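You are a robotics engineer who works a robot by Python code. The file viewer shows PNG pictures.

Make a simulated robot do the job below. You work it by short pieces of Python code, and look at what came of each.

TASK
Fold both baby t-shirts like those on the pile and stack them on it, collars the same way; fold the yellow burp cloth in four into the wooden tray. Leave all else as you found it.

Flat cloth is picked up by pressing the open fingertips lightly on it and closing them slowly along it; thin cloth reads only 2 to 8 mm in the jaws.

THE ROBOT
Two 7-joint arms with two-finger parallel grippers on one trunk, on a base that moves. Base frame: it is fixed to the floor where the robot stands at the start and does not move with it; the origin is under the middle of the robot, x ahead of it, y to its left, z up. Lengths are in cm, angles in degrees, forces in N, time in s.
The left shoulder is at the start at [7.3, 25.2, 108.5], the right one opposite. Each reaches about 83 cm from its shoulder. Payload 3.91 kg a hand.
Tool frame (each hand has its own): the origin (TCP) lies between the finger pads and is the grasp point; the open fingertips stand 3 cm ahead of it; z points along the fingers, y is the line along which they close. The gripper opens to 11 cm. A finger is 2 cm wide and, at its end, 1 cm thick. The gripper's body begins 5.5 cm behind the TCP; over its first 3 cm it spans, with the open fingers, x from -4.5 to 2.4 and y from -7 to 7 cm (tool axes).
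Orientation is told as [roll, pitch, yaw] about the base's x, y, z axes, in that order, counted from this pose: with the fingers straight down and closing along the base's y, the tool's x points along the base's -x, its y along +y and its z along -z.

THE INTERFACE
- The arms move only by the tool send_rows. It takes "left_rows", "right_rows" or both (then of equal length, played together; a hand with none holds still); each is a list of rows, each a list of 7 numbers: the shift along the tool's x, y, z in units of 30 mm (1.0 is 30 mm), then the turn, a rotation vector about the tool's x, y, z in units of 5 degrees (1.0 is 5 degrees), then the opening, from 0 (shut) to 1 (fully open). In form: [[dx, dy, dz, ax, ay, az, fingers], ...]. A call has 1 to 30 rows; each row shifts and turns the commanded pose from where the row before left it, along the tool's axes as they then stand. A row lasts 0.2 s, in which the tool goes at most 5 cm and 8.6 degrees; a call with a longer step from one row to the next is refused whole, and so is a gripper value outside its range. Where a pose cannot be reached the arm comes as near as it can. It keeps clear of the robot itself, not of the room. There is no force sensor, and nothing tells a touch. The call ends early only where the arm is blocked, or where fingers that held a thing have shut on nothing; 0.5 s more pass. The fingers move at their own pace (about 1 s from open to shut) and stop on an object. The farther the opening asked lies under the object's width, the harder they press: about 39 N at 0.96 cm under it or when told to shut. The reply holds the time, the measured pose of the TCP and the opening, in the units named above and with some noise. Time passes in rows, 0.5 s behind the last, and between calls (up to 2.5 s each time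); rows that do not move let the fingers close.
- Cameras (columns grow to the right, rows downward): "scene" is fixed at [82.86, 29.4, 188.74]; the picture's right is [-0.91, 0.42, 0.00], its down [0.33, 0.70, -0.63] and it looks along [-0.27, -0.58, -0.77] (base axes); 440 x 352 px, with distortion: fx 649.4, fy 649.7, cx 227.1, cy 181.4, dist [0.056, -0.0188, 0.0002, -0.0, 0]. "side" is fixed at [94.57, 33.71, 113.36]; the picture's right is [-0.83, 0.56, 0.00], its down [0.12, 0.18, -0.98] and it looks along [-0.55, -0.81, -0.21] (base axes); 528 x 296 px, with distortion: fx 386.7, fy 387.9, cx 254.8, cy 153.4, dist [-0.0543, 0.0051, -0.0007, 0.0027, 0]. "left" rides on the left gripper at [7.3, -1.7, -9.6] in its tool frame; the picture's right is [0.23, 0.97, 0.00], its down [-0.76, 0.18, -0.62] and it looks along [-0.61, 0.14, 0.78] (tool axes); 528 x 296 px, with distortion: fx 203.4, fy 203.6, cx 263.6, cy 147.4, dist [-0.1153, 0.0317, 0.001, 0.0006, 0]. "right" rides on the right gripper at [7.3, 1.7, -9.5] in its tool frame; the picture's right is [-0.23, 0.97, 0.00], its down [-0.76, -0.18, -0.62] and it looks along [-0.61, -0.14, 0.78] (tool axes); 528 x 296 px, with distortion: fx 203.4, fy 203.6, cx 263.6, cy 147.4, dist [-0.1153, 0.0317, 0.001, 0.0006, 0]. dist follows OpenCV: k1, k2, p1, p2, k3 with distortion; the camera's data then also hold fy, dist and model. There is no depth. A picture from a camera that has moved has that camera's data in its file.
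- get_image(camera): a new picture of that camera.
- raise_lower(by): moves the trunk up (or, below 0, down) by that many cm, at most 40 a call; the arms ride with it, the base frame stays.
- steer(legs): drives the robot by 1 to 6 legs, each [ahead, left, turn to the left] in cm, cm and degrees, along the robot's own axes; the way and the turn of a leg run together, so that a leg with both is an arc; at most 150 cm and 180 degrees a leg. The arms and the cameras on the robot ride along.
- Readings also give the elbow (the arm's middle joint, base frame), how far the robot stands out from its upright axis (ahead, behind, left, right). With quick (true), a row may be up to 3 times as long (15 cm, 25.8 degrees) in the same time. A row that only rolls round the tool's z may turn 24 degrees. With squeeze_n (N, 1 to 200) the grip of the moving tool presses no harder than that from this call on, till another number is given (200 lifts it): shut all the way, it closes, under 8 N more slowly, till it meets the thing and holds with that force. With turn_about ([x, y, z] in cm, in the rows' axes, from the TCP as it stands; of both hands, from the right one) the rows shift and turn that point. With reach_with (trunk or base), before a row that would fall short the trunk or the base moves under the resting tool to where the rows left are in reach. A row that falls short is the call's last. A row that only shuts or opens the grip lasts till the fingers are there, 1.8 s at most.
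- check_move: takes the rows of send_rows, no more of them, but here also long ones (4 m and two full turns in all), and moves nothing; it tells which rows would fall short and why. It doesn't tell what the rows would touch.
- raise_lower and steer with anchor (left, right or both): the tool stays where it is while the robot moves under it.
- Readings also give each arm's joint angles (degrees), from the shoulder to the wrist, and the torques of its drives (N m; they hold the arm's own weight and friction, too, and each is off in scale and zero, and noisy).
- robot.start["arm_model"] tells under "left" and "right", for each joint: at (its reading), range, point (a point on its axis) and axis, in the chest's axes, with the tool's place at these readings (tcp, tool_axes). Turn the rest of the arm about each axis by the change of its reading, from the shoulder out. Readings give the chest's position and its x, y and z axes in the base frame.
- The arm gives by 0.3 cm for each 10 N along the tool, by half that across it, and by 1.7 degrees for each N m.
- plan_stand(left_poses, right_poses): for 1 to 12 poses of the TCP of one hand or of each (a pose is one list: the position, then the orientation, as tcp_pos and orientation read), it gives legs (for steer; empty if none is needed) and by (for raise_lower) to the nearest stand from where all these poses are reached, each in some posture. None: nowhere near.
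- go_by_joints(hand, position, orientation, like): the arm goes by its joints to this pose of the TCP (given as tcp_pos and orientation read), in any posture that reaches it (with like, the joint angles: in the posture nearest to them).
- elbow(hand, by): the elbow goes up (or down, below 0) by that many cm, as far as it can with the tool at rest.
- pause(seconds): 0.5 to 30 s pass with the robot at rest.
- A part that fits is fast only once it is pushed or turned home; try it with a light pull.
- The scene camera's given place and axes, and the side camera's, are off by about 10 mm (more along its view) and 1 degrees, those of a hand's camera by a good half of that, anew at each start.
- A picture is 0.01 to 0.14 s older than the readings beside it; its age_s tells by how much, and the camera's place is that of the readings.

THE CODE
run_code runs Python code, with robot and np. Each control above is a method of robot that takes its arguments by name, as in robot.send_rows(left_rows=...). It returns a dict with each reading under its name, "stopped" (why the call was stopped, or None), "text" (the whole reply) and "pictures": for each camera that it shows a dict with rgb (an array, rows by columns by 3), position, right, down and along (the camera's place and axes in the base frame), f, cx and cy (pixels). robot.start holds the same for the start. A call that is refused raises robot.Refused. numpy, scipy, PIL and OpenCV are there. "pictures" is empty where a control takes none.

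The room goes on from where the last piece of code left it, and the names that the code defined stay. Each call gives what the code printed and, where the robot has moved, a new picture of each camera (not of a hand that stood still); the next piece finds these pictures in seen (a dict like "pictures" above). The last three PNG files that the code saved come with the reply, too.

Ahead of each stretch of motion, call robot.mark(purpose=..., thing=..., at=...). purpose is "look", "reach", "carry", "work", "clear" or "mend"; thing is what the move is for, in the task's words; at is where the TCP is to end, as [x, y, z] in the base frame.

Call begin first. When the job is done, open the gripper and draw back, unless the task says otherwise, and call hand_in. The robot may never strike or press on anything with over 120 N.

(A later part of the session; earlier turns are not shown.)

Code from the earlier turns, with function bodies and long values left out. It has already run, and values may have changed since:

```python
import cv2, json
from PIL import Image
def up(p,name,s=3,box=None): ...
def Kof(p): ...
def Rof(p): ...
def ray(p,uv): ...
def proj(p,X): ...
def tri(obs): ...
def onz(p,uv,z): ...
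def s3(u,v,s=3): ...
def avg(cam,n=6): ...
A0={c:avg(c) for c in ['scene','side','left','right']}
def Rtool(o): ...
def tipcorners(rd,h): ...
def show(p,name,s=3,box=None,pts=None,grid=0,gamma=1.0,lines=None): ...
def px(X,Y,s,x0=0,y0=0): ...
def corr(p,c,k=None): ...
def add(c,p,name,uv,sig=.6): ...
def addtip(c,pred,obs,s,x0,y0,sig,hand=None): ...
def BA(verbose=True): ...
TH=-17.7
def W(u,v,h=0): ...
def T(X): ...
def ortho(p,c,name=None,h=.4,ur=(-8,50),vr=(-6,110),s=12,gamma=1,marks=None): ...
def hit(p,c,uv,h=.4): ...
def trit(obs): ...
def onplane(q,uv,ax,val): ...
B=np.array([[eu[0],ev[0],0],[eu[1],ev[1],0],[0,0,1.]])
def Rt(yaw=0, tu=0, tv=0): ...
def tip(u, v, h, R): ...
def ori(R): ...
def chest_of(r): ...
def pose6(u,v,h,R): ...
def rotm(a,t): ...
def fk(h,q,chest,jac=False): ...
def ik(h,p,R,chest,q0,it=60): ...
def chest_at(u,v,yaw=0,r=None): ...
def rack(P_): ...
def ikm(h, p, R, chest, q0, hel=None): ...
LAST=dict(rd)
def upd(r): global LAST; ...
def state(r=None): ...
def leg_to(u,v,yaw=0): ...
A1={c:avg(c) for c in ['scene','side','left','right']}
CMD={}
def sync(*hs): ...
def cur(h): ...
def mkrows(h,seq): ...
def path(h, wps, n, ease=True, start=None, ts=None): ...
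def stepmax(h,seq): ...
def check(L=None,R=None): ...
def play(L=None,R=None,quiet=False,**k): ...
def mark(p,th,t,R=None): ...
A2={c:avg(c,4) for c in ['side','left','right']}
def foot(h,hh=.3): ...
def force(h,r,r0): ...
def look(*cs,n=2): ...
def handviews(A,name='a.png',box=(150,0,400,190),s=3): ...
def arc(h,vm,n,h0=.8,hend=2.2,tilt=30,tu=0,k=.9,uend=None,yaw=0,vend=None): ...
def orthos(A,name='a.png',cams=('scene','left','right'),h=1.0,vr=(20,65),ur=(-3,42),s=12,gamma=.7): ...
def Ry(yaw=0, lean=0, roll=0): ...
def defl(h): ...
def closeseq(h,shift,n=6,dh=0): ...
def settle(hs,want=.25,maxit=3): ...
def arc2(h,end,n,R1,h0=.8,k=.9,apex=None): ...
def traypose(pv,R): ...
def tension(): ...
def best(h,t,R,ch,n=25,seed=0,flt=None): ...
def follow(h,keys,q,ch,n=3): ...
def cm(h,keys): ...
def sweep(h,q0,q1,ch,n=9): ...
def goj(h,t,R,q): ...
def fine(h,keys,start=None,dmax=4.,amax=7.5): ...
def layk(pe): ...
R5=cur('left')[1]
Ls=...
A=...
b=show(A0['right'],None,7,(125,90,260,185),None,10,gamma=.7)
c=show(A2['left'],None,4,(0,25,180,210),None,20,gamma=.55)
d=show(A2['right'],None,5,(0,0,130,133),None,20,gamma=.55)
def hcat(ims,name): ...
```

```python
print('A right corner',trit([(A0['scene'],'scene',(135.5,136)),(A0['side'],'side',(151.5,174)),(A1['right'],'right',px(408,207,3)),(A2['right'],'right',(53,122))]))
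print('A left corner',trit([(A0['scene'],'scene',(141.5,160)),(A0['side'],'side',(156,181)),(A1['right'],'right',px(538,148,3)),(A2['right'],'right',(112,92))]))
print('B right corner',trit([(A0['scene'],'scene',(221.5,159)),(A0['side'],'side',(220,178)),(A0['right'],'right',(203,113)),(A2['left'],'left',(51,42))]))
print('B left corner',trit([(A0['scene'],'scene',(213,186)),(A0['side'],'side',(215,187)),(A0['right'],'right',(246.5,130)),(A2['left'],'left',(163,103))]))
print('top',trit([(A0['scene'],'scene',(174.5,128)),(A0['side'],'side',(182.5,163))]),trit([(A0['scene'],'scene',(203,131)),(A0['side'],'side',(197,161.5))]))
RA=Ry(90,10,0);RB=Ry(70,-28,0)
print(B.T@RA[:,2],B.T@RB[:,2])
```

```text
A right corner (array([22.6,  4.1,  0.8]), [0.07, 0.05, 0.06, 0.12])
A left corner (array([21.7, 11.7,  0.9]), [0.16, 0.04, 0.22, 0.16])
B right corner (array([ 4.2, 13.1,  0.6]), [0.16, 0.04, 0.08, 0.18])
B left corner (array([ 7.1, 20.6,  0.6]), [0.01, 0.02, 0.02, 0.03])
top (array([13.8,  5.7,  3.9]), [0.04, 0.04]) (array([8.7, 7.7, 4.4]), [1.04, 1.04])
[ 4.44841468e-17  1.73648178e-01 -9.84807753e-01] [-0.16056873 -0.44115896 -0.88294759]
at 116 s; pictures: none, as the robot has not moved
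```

```python
tA=(21,5.8,.8);tB=(7.5,18.6,.8)
RA=Ry(96,-15,0);RB=Ry(69,-22,0)
qR1=np.array([125,30,-90,80,90,-90,-30.]);qL1=np.array([120,-5,-95,80,-90,85,-20.])
for st in[(-36,42,-15),(-34,42,-20),(-36,38,-10),(-37,40,-10),(-33,42,-15),(-35,36,0),(-33,46,-25)]:
    ch=chest_at(*st,r=LAST);out=[]
    for h,t,R,q0 in(('right',tA,RA,qR1),('left',tB,RB,qL1)):
        q,e,pts,m=ikm(h,tip(*t,R),R,ch,q0,hel=25);out.append('%s e%.1f m%d q%s el%s'%(h[0],e,m,q.round().astype(int).tolist(),T(pts[3]).round().tolist())+(' rk%d'%rack(pts[3]) if h=='right' else ''))
    print(st,*out,sep='\n   ')
```

```text
(-36, 42, -15)
   r e0.0 m24 q[118, 22, -95, 68, 76, -90, -64] el[-7.0, -2.0, 26.0] rk9
   l e0.0 m29 q[117, 7, -96, 86, -86, 62, -18] el[10.0, 57.0, 25.0]
(-34, 42, -20)
   r e0.0 m24 q[118, 17, -95, 67, 76, -90, -64] el[-7.0, -2.0, 25.0] rk9
   l e0.0 m36 q[117, 14, -96, 96, -91, 62, -10] el[14.0, 57.0, 25.0]
(-36, 38, -10)
   r e0.0 m24 q[120, 27, -98, 77, 79, -90, -55] el[-5.0, -6.0, 26.0] rk5
   l e0.0 m29 q[117, 7, -96, 89, -85, 63, -21] el[9.0, 57.0, 25.0]
(-37, 40, -10)
   r e0.0 m24 q[119, 28, -97, 73, 78, -90, -59] el[-6.0, -4.0, 26.0] rk7
   l e0.0 m26 q[117, 3, -96, 82, -84, 63, -24] el[7.0, 57.0, 25.0]
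(-33, 42, -15)
   r e0.0 m24 q[119, 27, -97, 79, 77, -90, -59] el[-6.0, -4.0, 26.0] rk6
   l e0.0 m29 q[117, 7, -96, 92, -89, 62, -12] el[13.0, 57.0, 25.0]
(-35, 36, 0)
   r e0.0 m24 q[122, 43, -101, 93, 80, -90, -45] el[-1.0, -10.0, 27.0] rk1
   l e0.0 m20 q[114, -3, -93, 82, -86, 67, -28] el[5.0, 57.0, 23.0]
(-33, 46, -25)
   r e0.0 m26 q[117, 13, -94, 60, 75, -89, -72] el[-9.0, 2.0, 25.0] rk13
   l e0.0 m36 q[117, 14, -96, 95, -92, 61, -5] el[16.0, 56.0, 25.0]
at 116 s; pictures: none, as the robot has not moved
```

```python
def basepose(r=None):
    x,y,a=(r or LAST)['robot x, y, heading'];t=T([x,y,0]);return np.array([t[0],t[1],a-TH])
def carry(t,R,b0,b1):
    Z=rotm([0,0,1],np.radians(b1[2]-b0[2]));t=np.array(t,float)
    return np.array([b1[0],b1[1],0])+Z@(t-[b0[0],b0[1],0]),Z@R
def elbow_track(b1,n=6):
    b0=basepose();out=[]
    for s in np.linspace(0,1,n):
        b=b0+(np.array(b1)-b0)*s;e,_=carry(T(LAST['right_elbow']),np.eye(3),b0,b);out.append(round(rack(W(*e))))
    return out
b1=np.array([-33,46,-25.]);b0=basepose()
tR,RR_=carry((19,8,12),RA,b1,b0);tL,RL_=carry((6.5,24,12),RB,b1,b0);print(tR,tL)
Rs=path('right',[(tR,RR_,3.0)],20);Ls=path('left',[((-2,60,16),Ry(160,-8),3),(tL,RL_,2.4)],20)
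if check(Ls,Rs):
    mark('reach','orange baby t-shirt',(19,8,12),RA);play(Ls,Rs);et=elbow_track(b1);print(et)
    if min(et)>=10:
        r=upd(robot.steer(legs=[leg_to(*b1)]));sync();state()
        A=look('left','right',n=5);show(A['right'],'a.png',3,None,None,20,gamma=.65);show(A['left'],'b.png',3,None,None,20,gamma=.65)
```

```text
[17.33865678 37.5773505  12.        ] [-0.73596641 46.82710706 12.        ]
left 20 step (np.float64(1.5), np.float64(8.3))
right 20 step (np.float64(0.7), np.float64(3.3))
check: every row is in reach
left tip [-0.59 46.73 11.98] ori(table) [ 0.3 22.1 93.9] w 2.46 elb [-7. 84. 24.] q [114, 21, -74, 107, -91, 83, -1]
right tip [17.31 37.51 12.  ] ori(table) [ -0.3  14.8 121. ] w 2.97 elb [-6. 19. 32.] q [130, 15, -94, 70, 85, -97, -68]
base [-45.8  50.1] -0.1 chest [12.04, -9.81, 109.62] t 120.1 stopped None rack 26
err {'left': [0.16, -0.09, -0.02], 'right': [-0.04, -0.09, 0.0]}
[26, 22, 19, 15, 12, 10]
left tip [ 6.61 23.76 11.96] ori(table) [ 0.3 22.1 69.1] w 2.46 elb [17. 60. 24.] q [114, 21, -74, 107, -91, 83, -1]
right tip [18.93  7.87 11.95] ori(table) [-0.2 14.8 96.1] w 2.97 elb [-10.   1.  32.] q [130, 15, -94, 70, 85, -97, -68]
base [-33.3  45.7] -24.9 chest [21.83, -19.83, 109.6] t 122.1 stopped None rack 10
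at 122 s; pictures: scene, right, left, side, a.png, b.png
```

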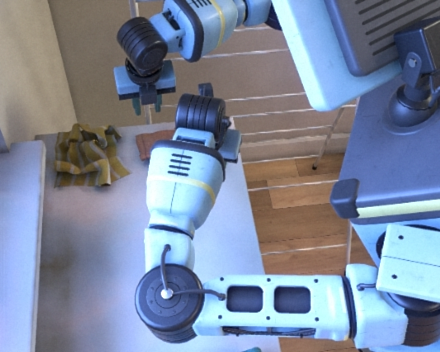

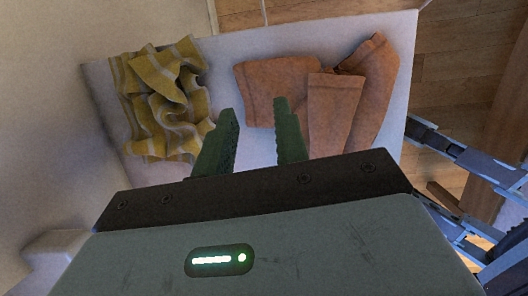

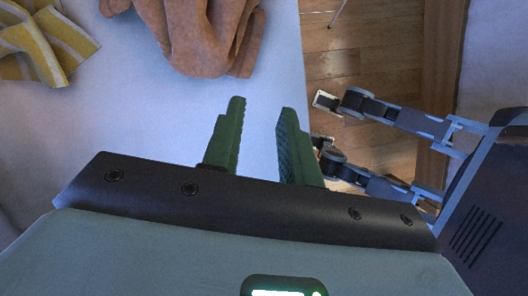

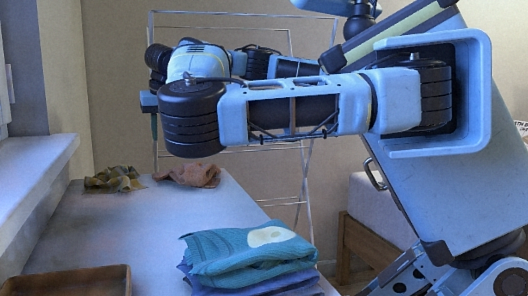

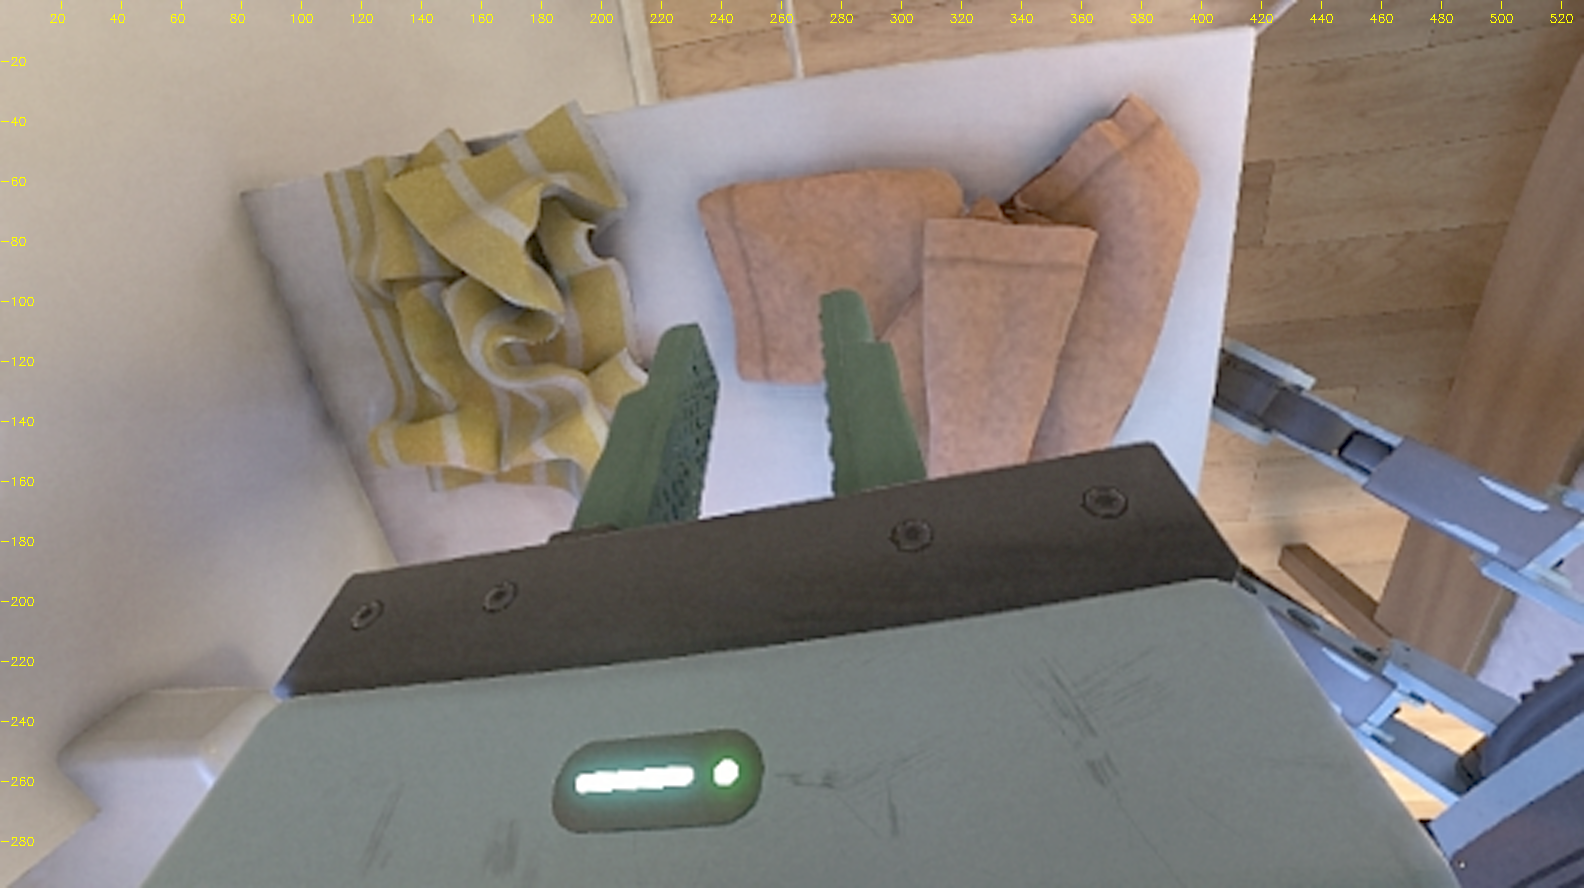

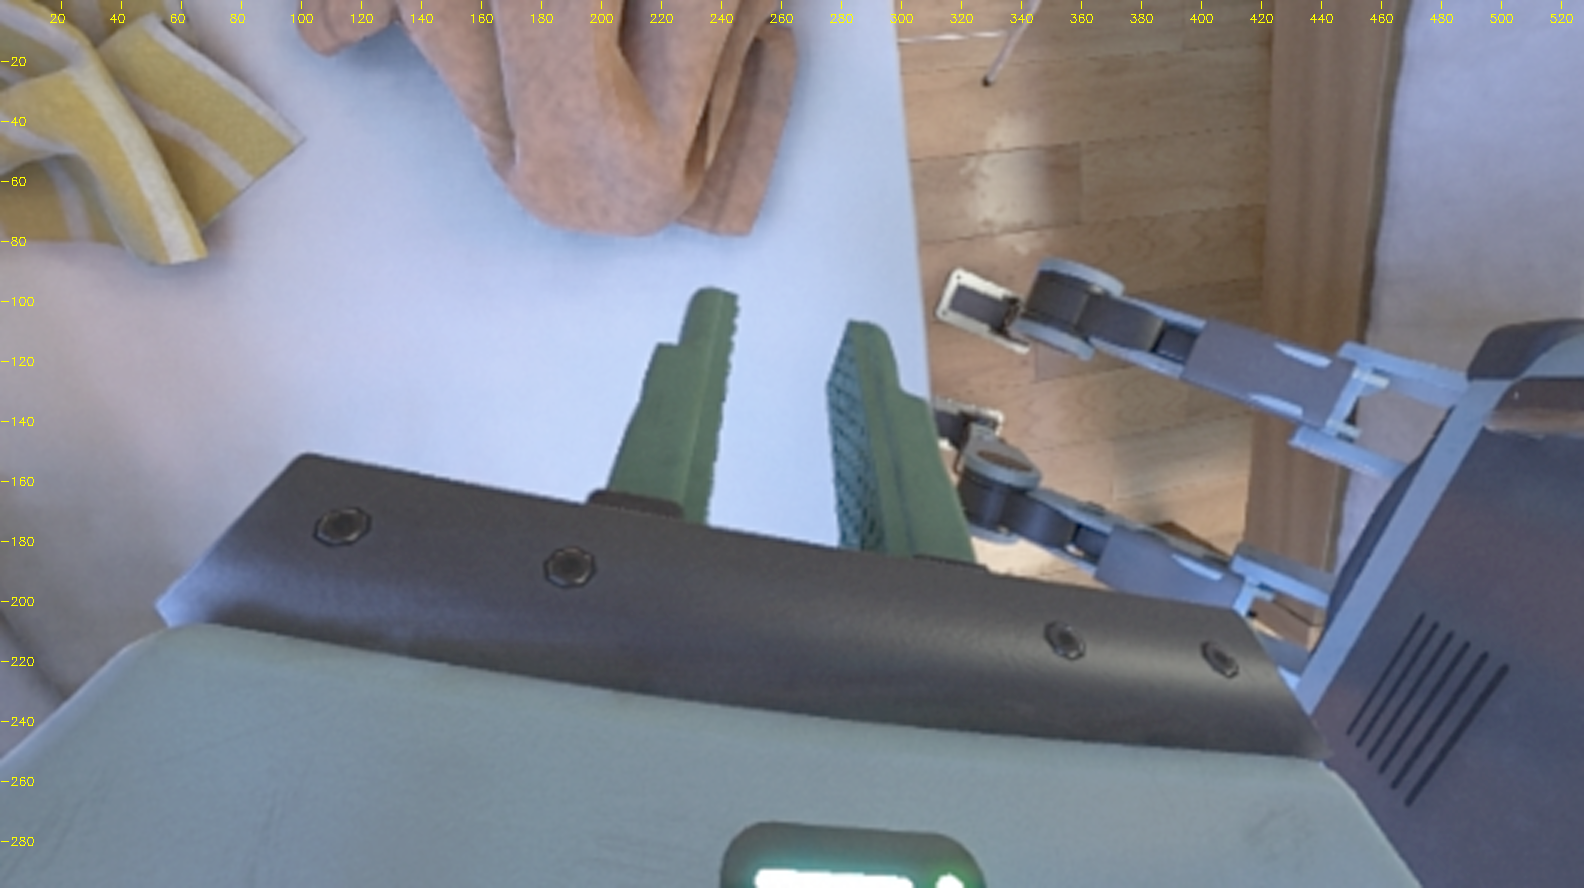

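```python
A4=look('left','right',n=10)
def enh(p,name,s,box,lo=2,hi=99):
    im=show(p,None,s,box).astype(float);g=im.mean(2);bl=cv2.GaussianBlur(im,(0,0),s*3)
    o=np.clip((bl-bl.mean())*1.2+150+3.0*(im-bl),0,255).astype(np.uint8)
    if name: Image.fromarray(o).save(name)
    return o
enh(A4['right'],'a.png',9,(225,22,410,165));enh(A4['left'],'b.png',9,(90,0,275,90));
print([hit(A4['right'],'right',px(*xy,3),hh) for xy,hh in[((926,219),4),((1096,231),4.2),((1131,96),1.5),((1003,205),2),((700,200),.8),((742,379),.8),((960,185),2)]])
```

```text
[array([13.7,  5.9,  4. ]), array([7.7, 6.8, 4.2]), array([5.5, 2.3, 1.5]), array([10.5,  5.8,  2. ]), array([22.4,  4.3,  0.8]), array([21.9, 12.1,  0.8]), array([12.1,  4.9,  2. ])]
at 122 s; pictures: a.png, b.png
```

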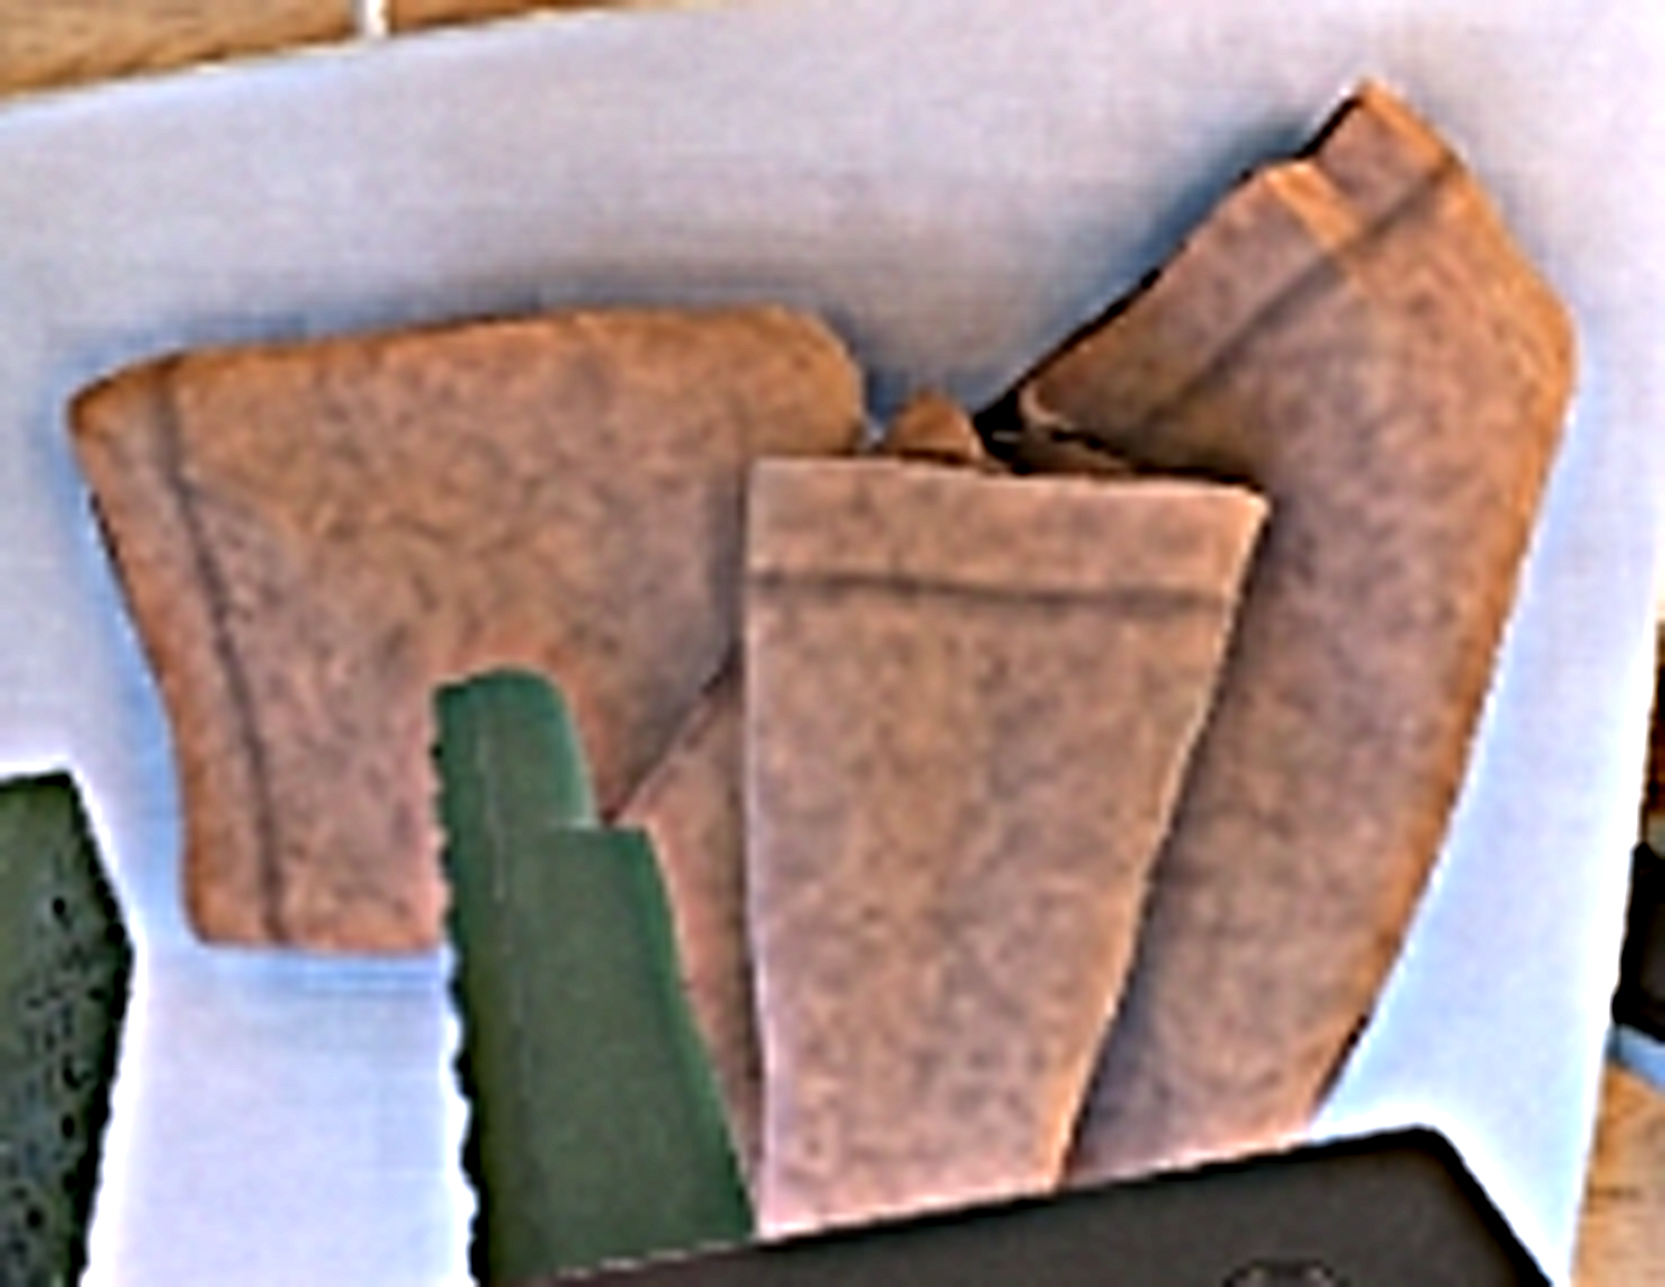

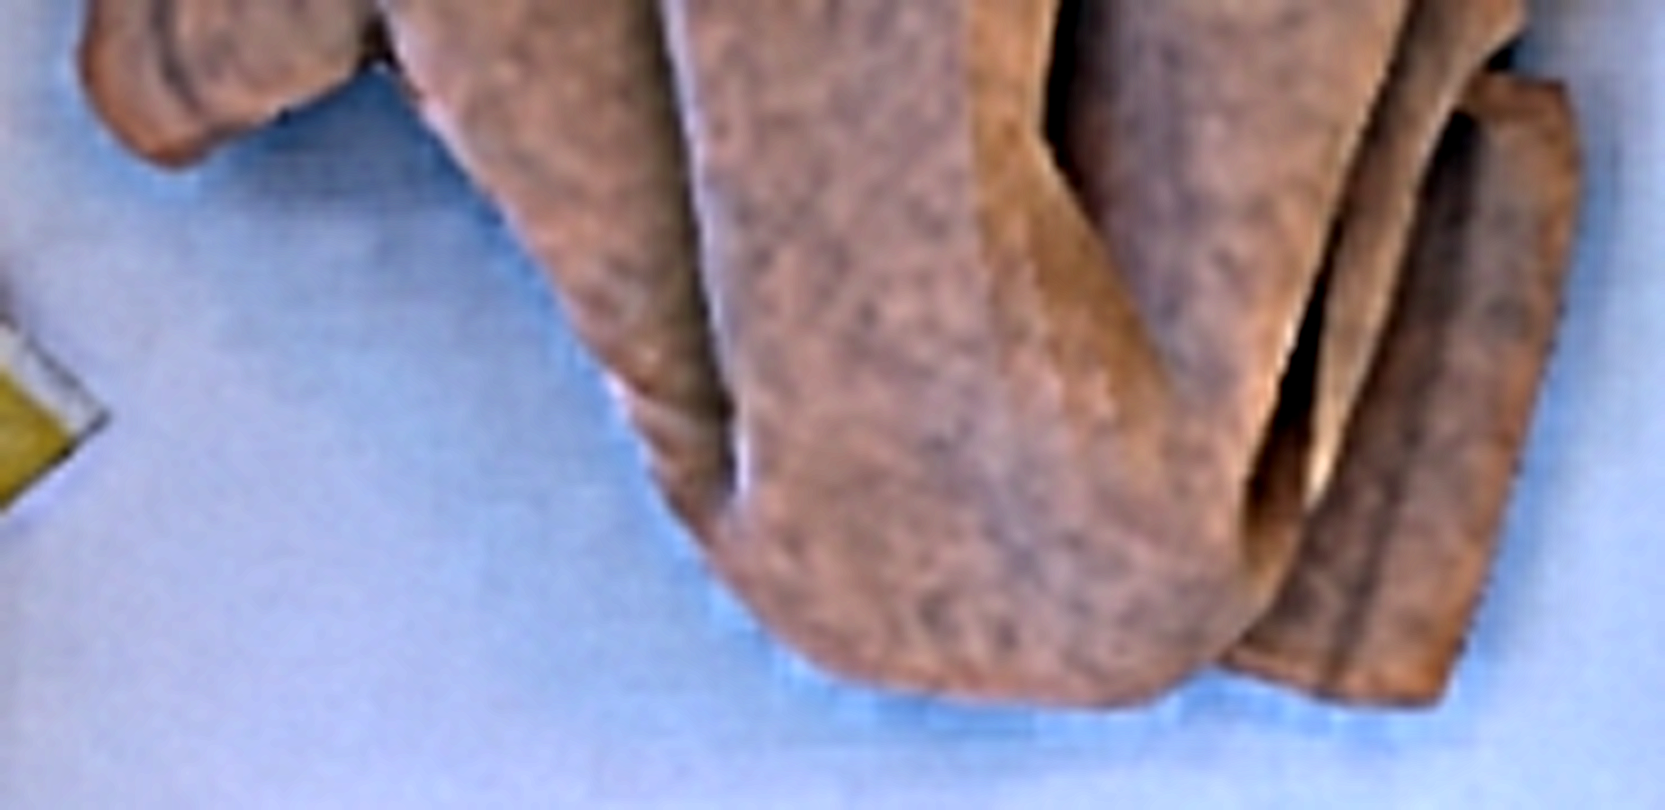

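```python
RB=Ry(69,-15,0)
Rs=path('right',[((21.2,6.0,3.2),RA,3.0)],9);Ls=path('left',[((5.2,16.2,5),RB,2.0)],9)
if check(Ls,Rs):
    play(Ls,Rs);A=look('left','right',n=4)
    def footat(t,R,w):
        out=[]
        for s in(-1,1):
            out.append(np.array([W(*t)+R@np.array([x,s*(w/2+d),0]) for x,d in[(-1,0),(1,0),(1,1),(-1,1),(-1,0)]]))
        return out
    a=show(corr(A['left'],'left'),None,5,(170,10,340,170),None,20,.65,footat((5.8,14.7,.8),RB,2.0));b=show(corr(A['right'],'right'),None,5,(190,10,360,170),None,20,.65,footat((21.1,5.9,.8),RA,3.0));hcat([a,b],'a.png')
```

```text
left 9 step (np.float64(1.5), np.float64(1.0))
right 9 step (np.float64(1.3), np.float64(0.0))
check: every row is in reach
left tip [ 5.09 16.17  5.06] ori(table) [-0.1 15.3 68.8] w 2.16 elb [14. 52. 23.] q [112, 5, -82, 89, -98, 82, -2]
right tip [21.22  5.99  3.24] ori(table) [-0.1 15.2 96.1] w 2.97 elb [-9.  2. 27.] q [121, 12, -96, 61, 79, -89, -72]
base [-33.3  45.7] -24.9 chest [21.82, -19.8, 109.6] t 124.8 stopped None rack 13
err {'left': [-0.11, -0.01, 0.05], 'right': [0.01, 0.0, 0.04]}
at 125 s; pictures: scene, right, left, side, a.png
```

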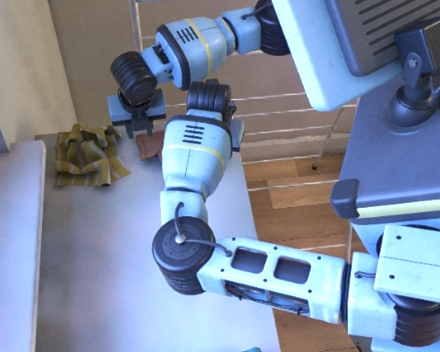

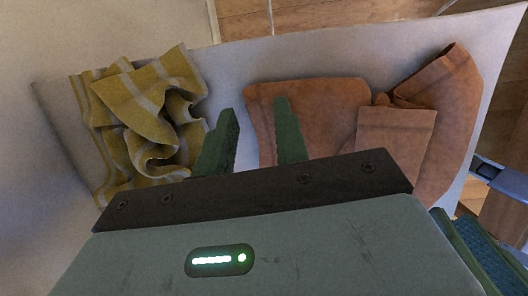

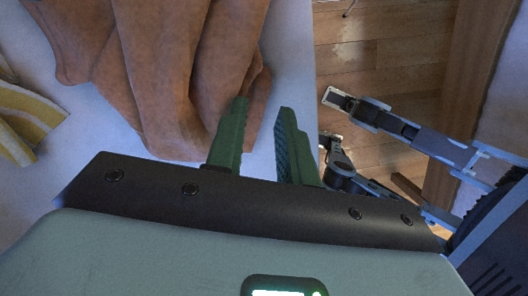

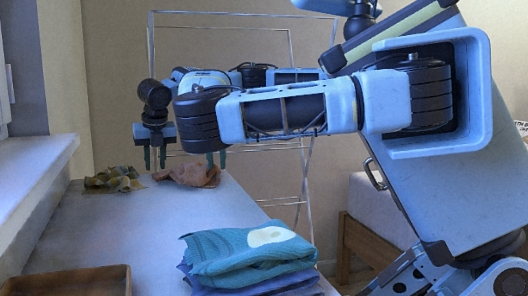

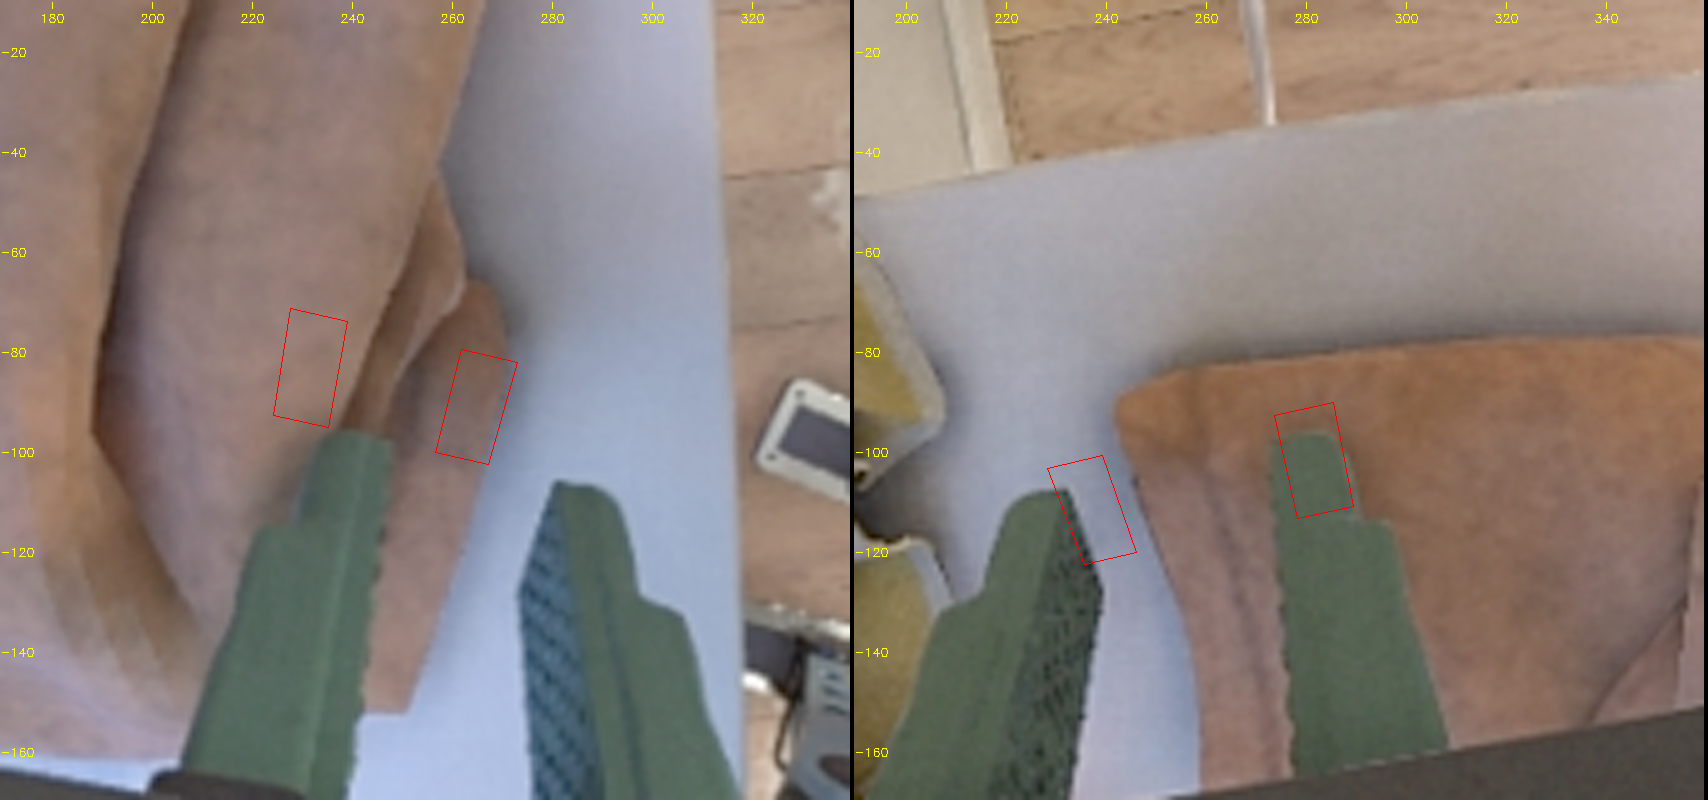

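```python
print('edge',[hit(A['left'],'left',uv,.7) for uv in[(269,68),(270,85),(262,110),(251,152)]])
print('flank',[hit(A['left'],'left',uv,2.0) for uv in[(262,67),(249,85),(245,98)]],[hit(A['left'],'left',uv,3.3) for uv in[(250,62),(238,92),(225,115)]])
print('bump',trit([(A['left'],'left',(262,66)),(A0['scene'],'scene',(218,152)),]))
print('A edge',[hit(A['right'],'right',uv,.8) for uv in[(242,92),(248,112),(255,132)]])
```

```text
edge [array([ 3.8, 13.3,  0.7]), array([ 3.8, 14.8,  0.7]), array([ 4.8, 16.9,  0.7]), array([ 6.5, 21. ,  0.7])]
flank [array([ 4.4, 13.1,  2. ]), array([ 5.7, 14.4,  2. ]), array([ 6.2, 15.4,  2. ])] [array([ 5.3, 12.6,  3.3]), array([ 6.6, 14.6,  3.3]), array([ 7.9, 16.3,  3.3])]
bump (array([ 4.7, 13. ,  2.7]), [0.29, 0.29])
A edge [array([22.4,  4.4,  0.8]), array([22.1,  6.2,  0.8]), array([21.8,  8.2,  0.8])]
at 125 s; pictures: none, as the robot has not moved
```

```python
CMD['left']=(CMD['left'][0],CMD['left'][1],2.16)
RB2=Ry(69,-12,-7)
Ls=path('left',[((4.0,16.5,2.6),RB2,2.16),((4.3,16.3,1.6),RB2,2.16),((5.0,16.0,1.45),RB2,2.16),((5.05,16.0,.85),RB2,2.16)],9,ts=[0,3,5,7,9])
Rs=path('right',[((20.7,5.9,.8),RA,3.0)],9)
mark('reach','orange baby t-shirt',(20.7,5.9,.8),RA);play(Ls,Rs)
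dh=settle(['left','right']);print(dh)
A=look('left','right');handviews(A,'a.png')
```

```text
left tip [ 4.88 16.08  1.02] ori(table) [-7.3 12.1 67.3] w 2.16 elb [14. 51. 22.] q [111, 3, -88, 92, -107, 80, 2]
right tip [20.65  5.96  0.93] ori(table) [-0.1 15.2 96.1] w 2.97 elb [-9.  2. 26.] q [120, 13, -98, 62, 79, -87, -71]
base [-33.3  45.7] -24.9 chest [21.81, -19.76, 109.63] t 126.9 stopped None rack 13
err {'left': [-0.17, 0.09, 0.17], 'right': [-0.05, 0.07, 0.13]}
deeper {'left': 0.17, 'right': 0.13}
{'left': 0, 'right': 0.09000000000000002}
at 127 s; pictures: scene, right, left, side, a.png
```

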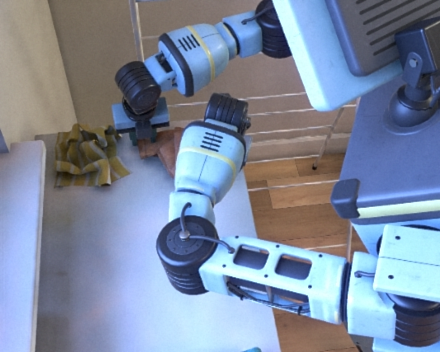

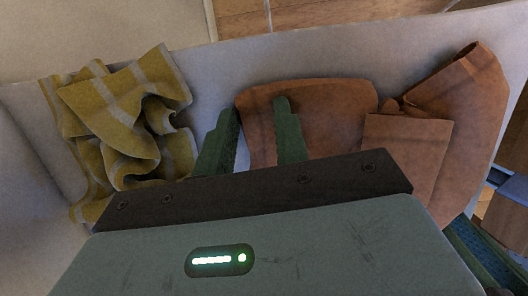

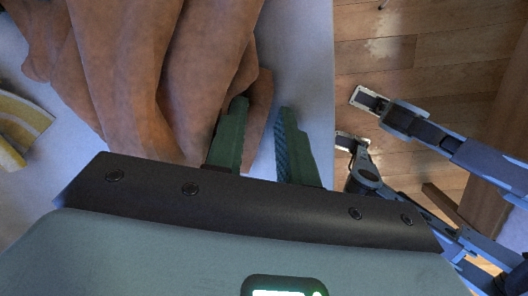

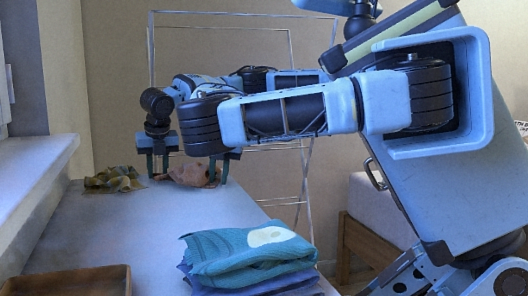

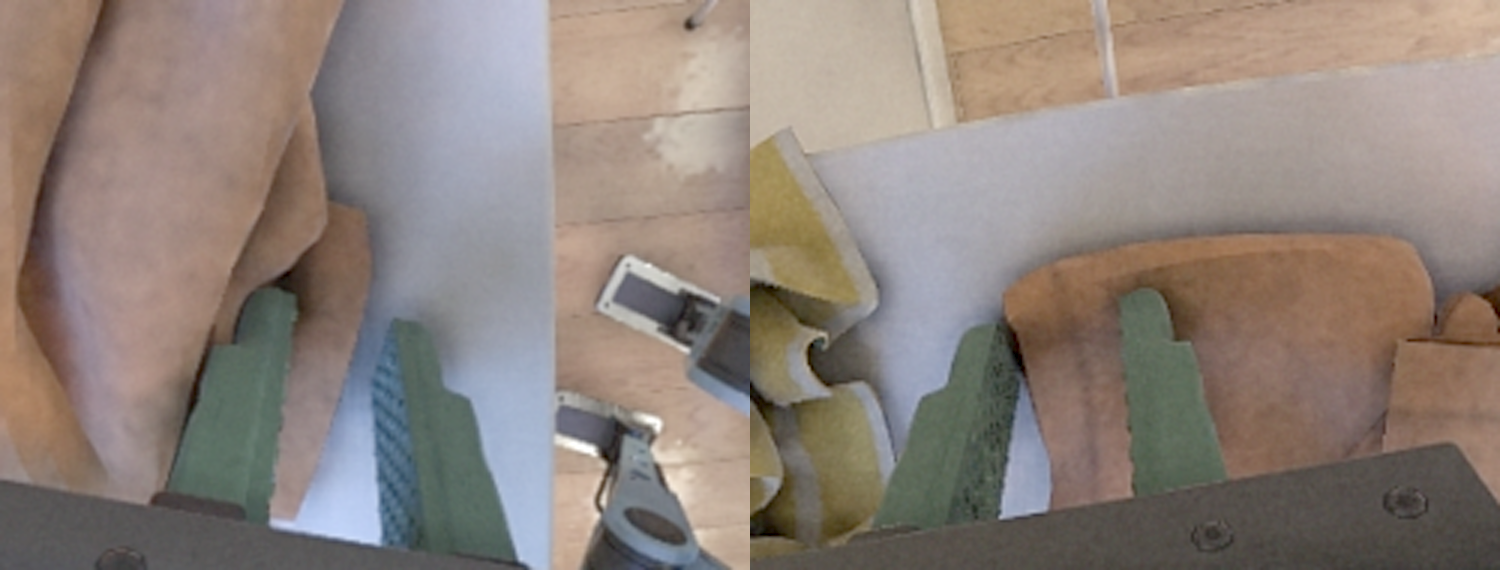

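```python
play(closeseq('left',-.8,5,0),closeseq('right',1.2,5,.08))
A=look('left','right');handviews(A,'a.png')
```

```text
left tip [ 5.59 15.74  1.02] ori(table) [-7.2 12.1 67.3] w 0.18 elb [14. 51. 22.] q [111, 3, -88, 90, -107, 80, 0]
right tip [19.49  5.89  0.82] ori(table) [-0.3 15.  96.1] w 0.24 elb [-10.   1.  26.] q [120, 15, -98, 67, 78, -87, -69]
base [-33.3  45.7] -24.9 chest [21.8, -19.75, 109.62] t 128.8 stopped None rack 11
err {'left': [-0.19, 0.03, 0.17], 'right': [-0.03, 0.11, 0.24]}
at 129 s; pictures: scene, right, left, side, a.png
```

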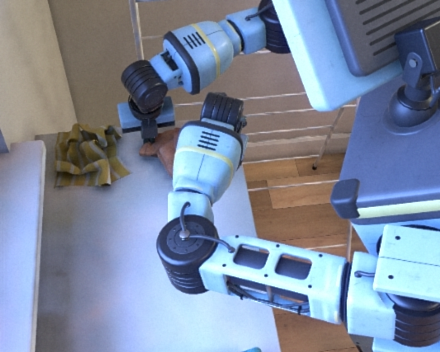

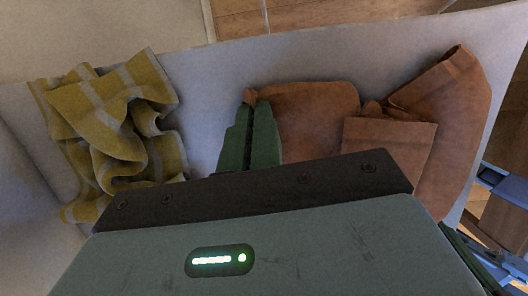

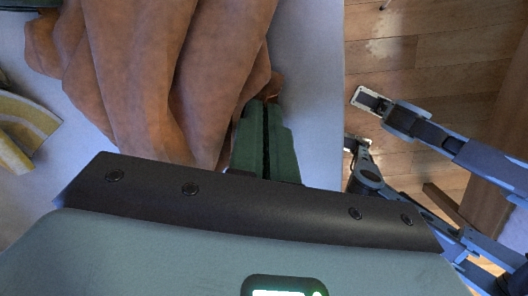

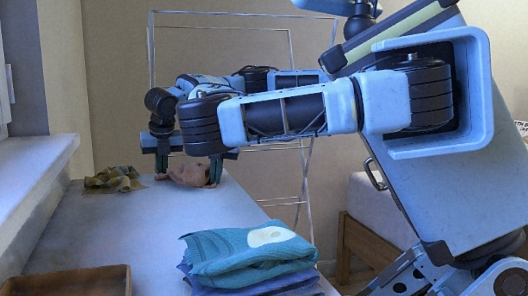

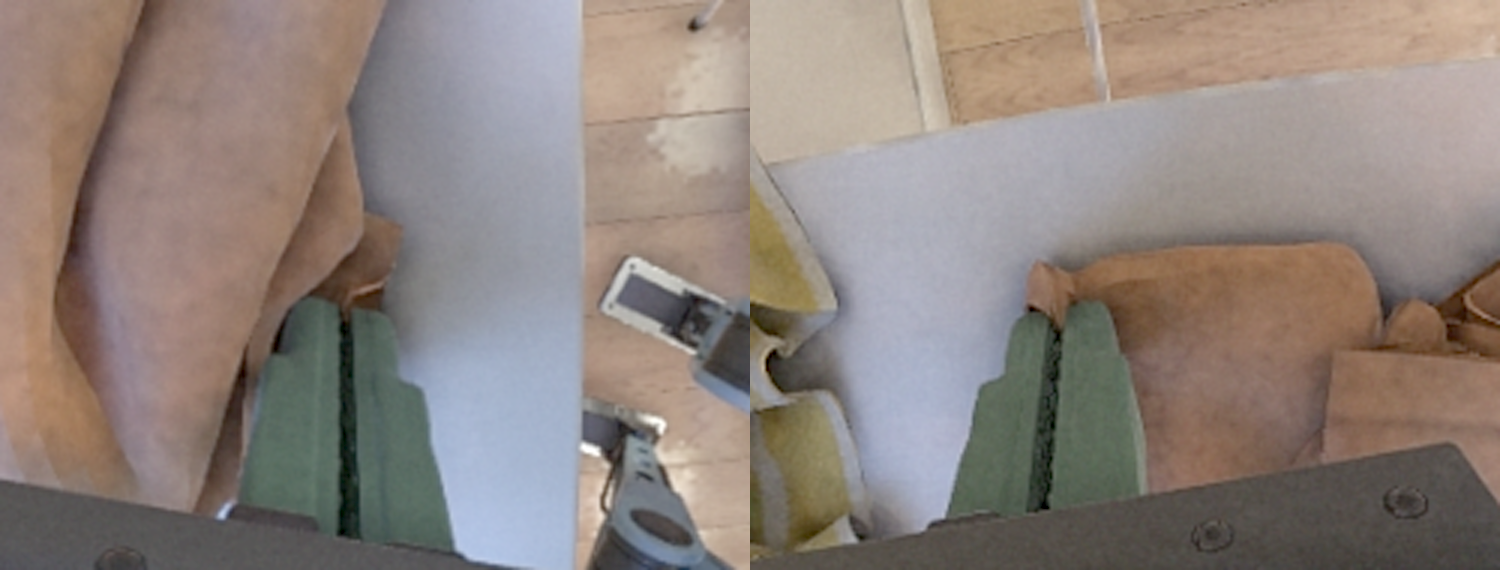

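```python
Rs=path('right',[((19,7,5),Ry(88,-12),0),((16,13,14),Ry(62,-5),0),((12,20,28),Ry(31,0),0)],24,ts=[0,5,13,24])
Ls=path('left',[((4.5,20,5),Ry(58,-10,-4),0),((6,35,14),Ry(20,-4),0),((11,54,28),Ry(-28,0),0)],24,ts=[0,5,13,24])
ch=chest_of(LAST);q=LAST['right_joint angles']
for t,R,w in Rs[3::4]:
    q,e,pts=ik('right',tip(*t,R),R,ch,q);print(q.round(),round(e,2),T(pts[3]).round(),round(rack(pts[3])))
if check(Ls,Rs):
    mark('work','orange baby t-shirt',Rs[-1][0],Rs[-1][1]);play(Ls[:14],Rs[:14])
```

```text
[121.  15. -97.  66.  81. -90. -65.] 0.0 [-10.   1.  27.] 11
[124.  15. -93.  67.  85. -95. -55.] 0.0 [-10.   1.  29.] 10
[ 128.   16.  -88.   73.   92. -100.  -34.] 0.0 [-10.   1.  31.] 9
[ 132.   16.  -84.   76.   98. -104.  -14.] 0.0 [-11.   1.  34.] 9
[ 137.   15.  -81.   77.  103. -107.    1.] 0.0 [-11.   2.  37.] 8
[ 141.   13.  -79.   76.  106. -109.   11.] 0.0 [-11.   3.  39.] 8
left 24 step (np.float64(3.0), np.float64(6.0))
right 24 step (np.float64(1.9), np.float64(4.2))
check: every row is in reach
left tip [ 6.35 37.68 15.87] ori(table) [-0.2  3.5 13.6] w 0.17 elb [18. 66. 30.] q [125, 31, -75, 119, -76, 101, -51]
right tip [15.37 14.17 15.84] ori(table) [ 0.1  4.2 57.8] w 0.22 elb [-10.   1.  33.] q [130, 16, -86, 75, 95, -103, -24]
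base [-33.3  45.7] -24.9 chest [21.83, -19.79, 109.61] t 132.7 stopped None rack 9
err {'left': [-0.08, 0.01, 0.08], 'right': [-0.07, 0.13, 0.05]}
at 133 s; pictures: scene, right, left, side
```

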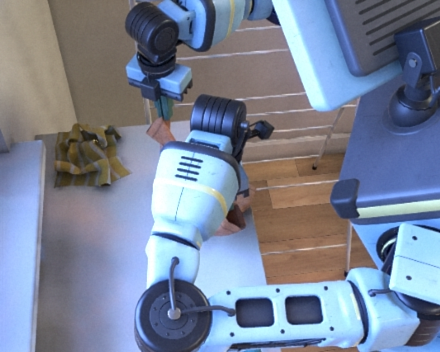

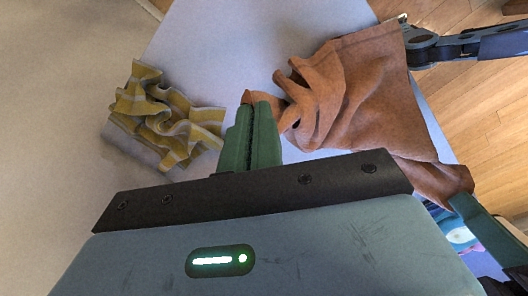

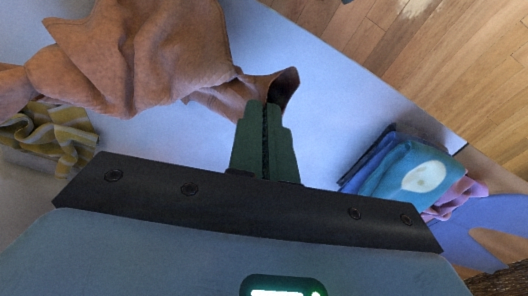

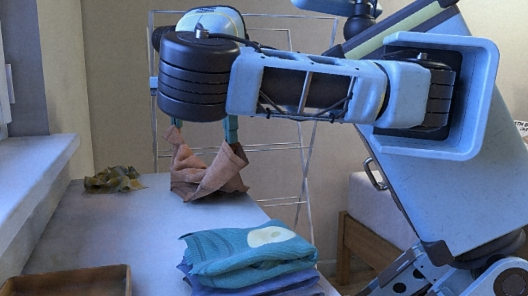

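```python
A=look('left','right','side',n=4)
show(A['right'],'a.png',5,(225,0,500,230),None,20,gamma=.65);show(A['left'],'b.png',5,(0,0,320,150),None,20,gamma=.65);show(A['side'],'c.png',10,(150,115,270,220),None,10,gamma=.65)
```

```text
at 133 s; pictures: a.png, b.png, c.png
```

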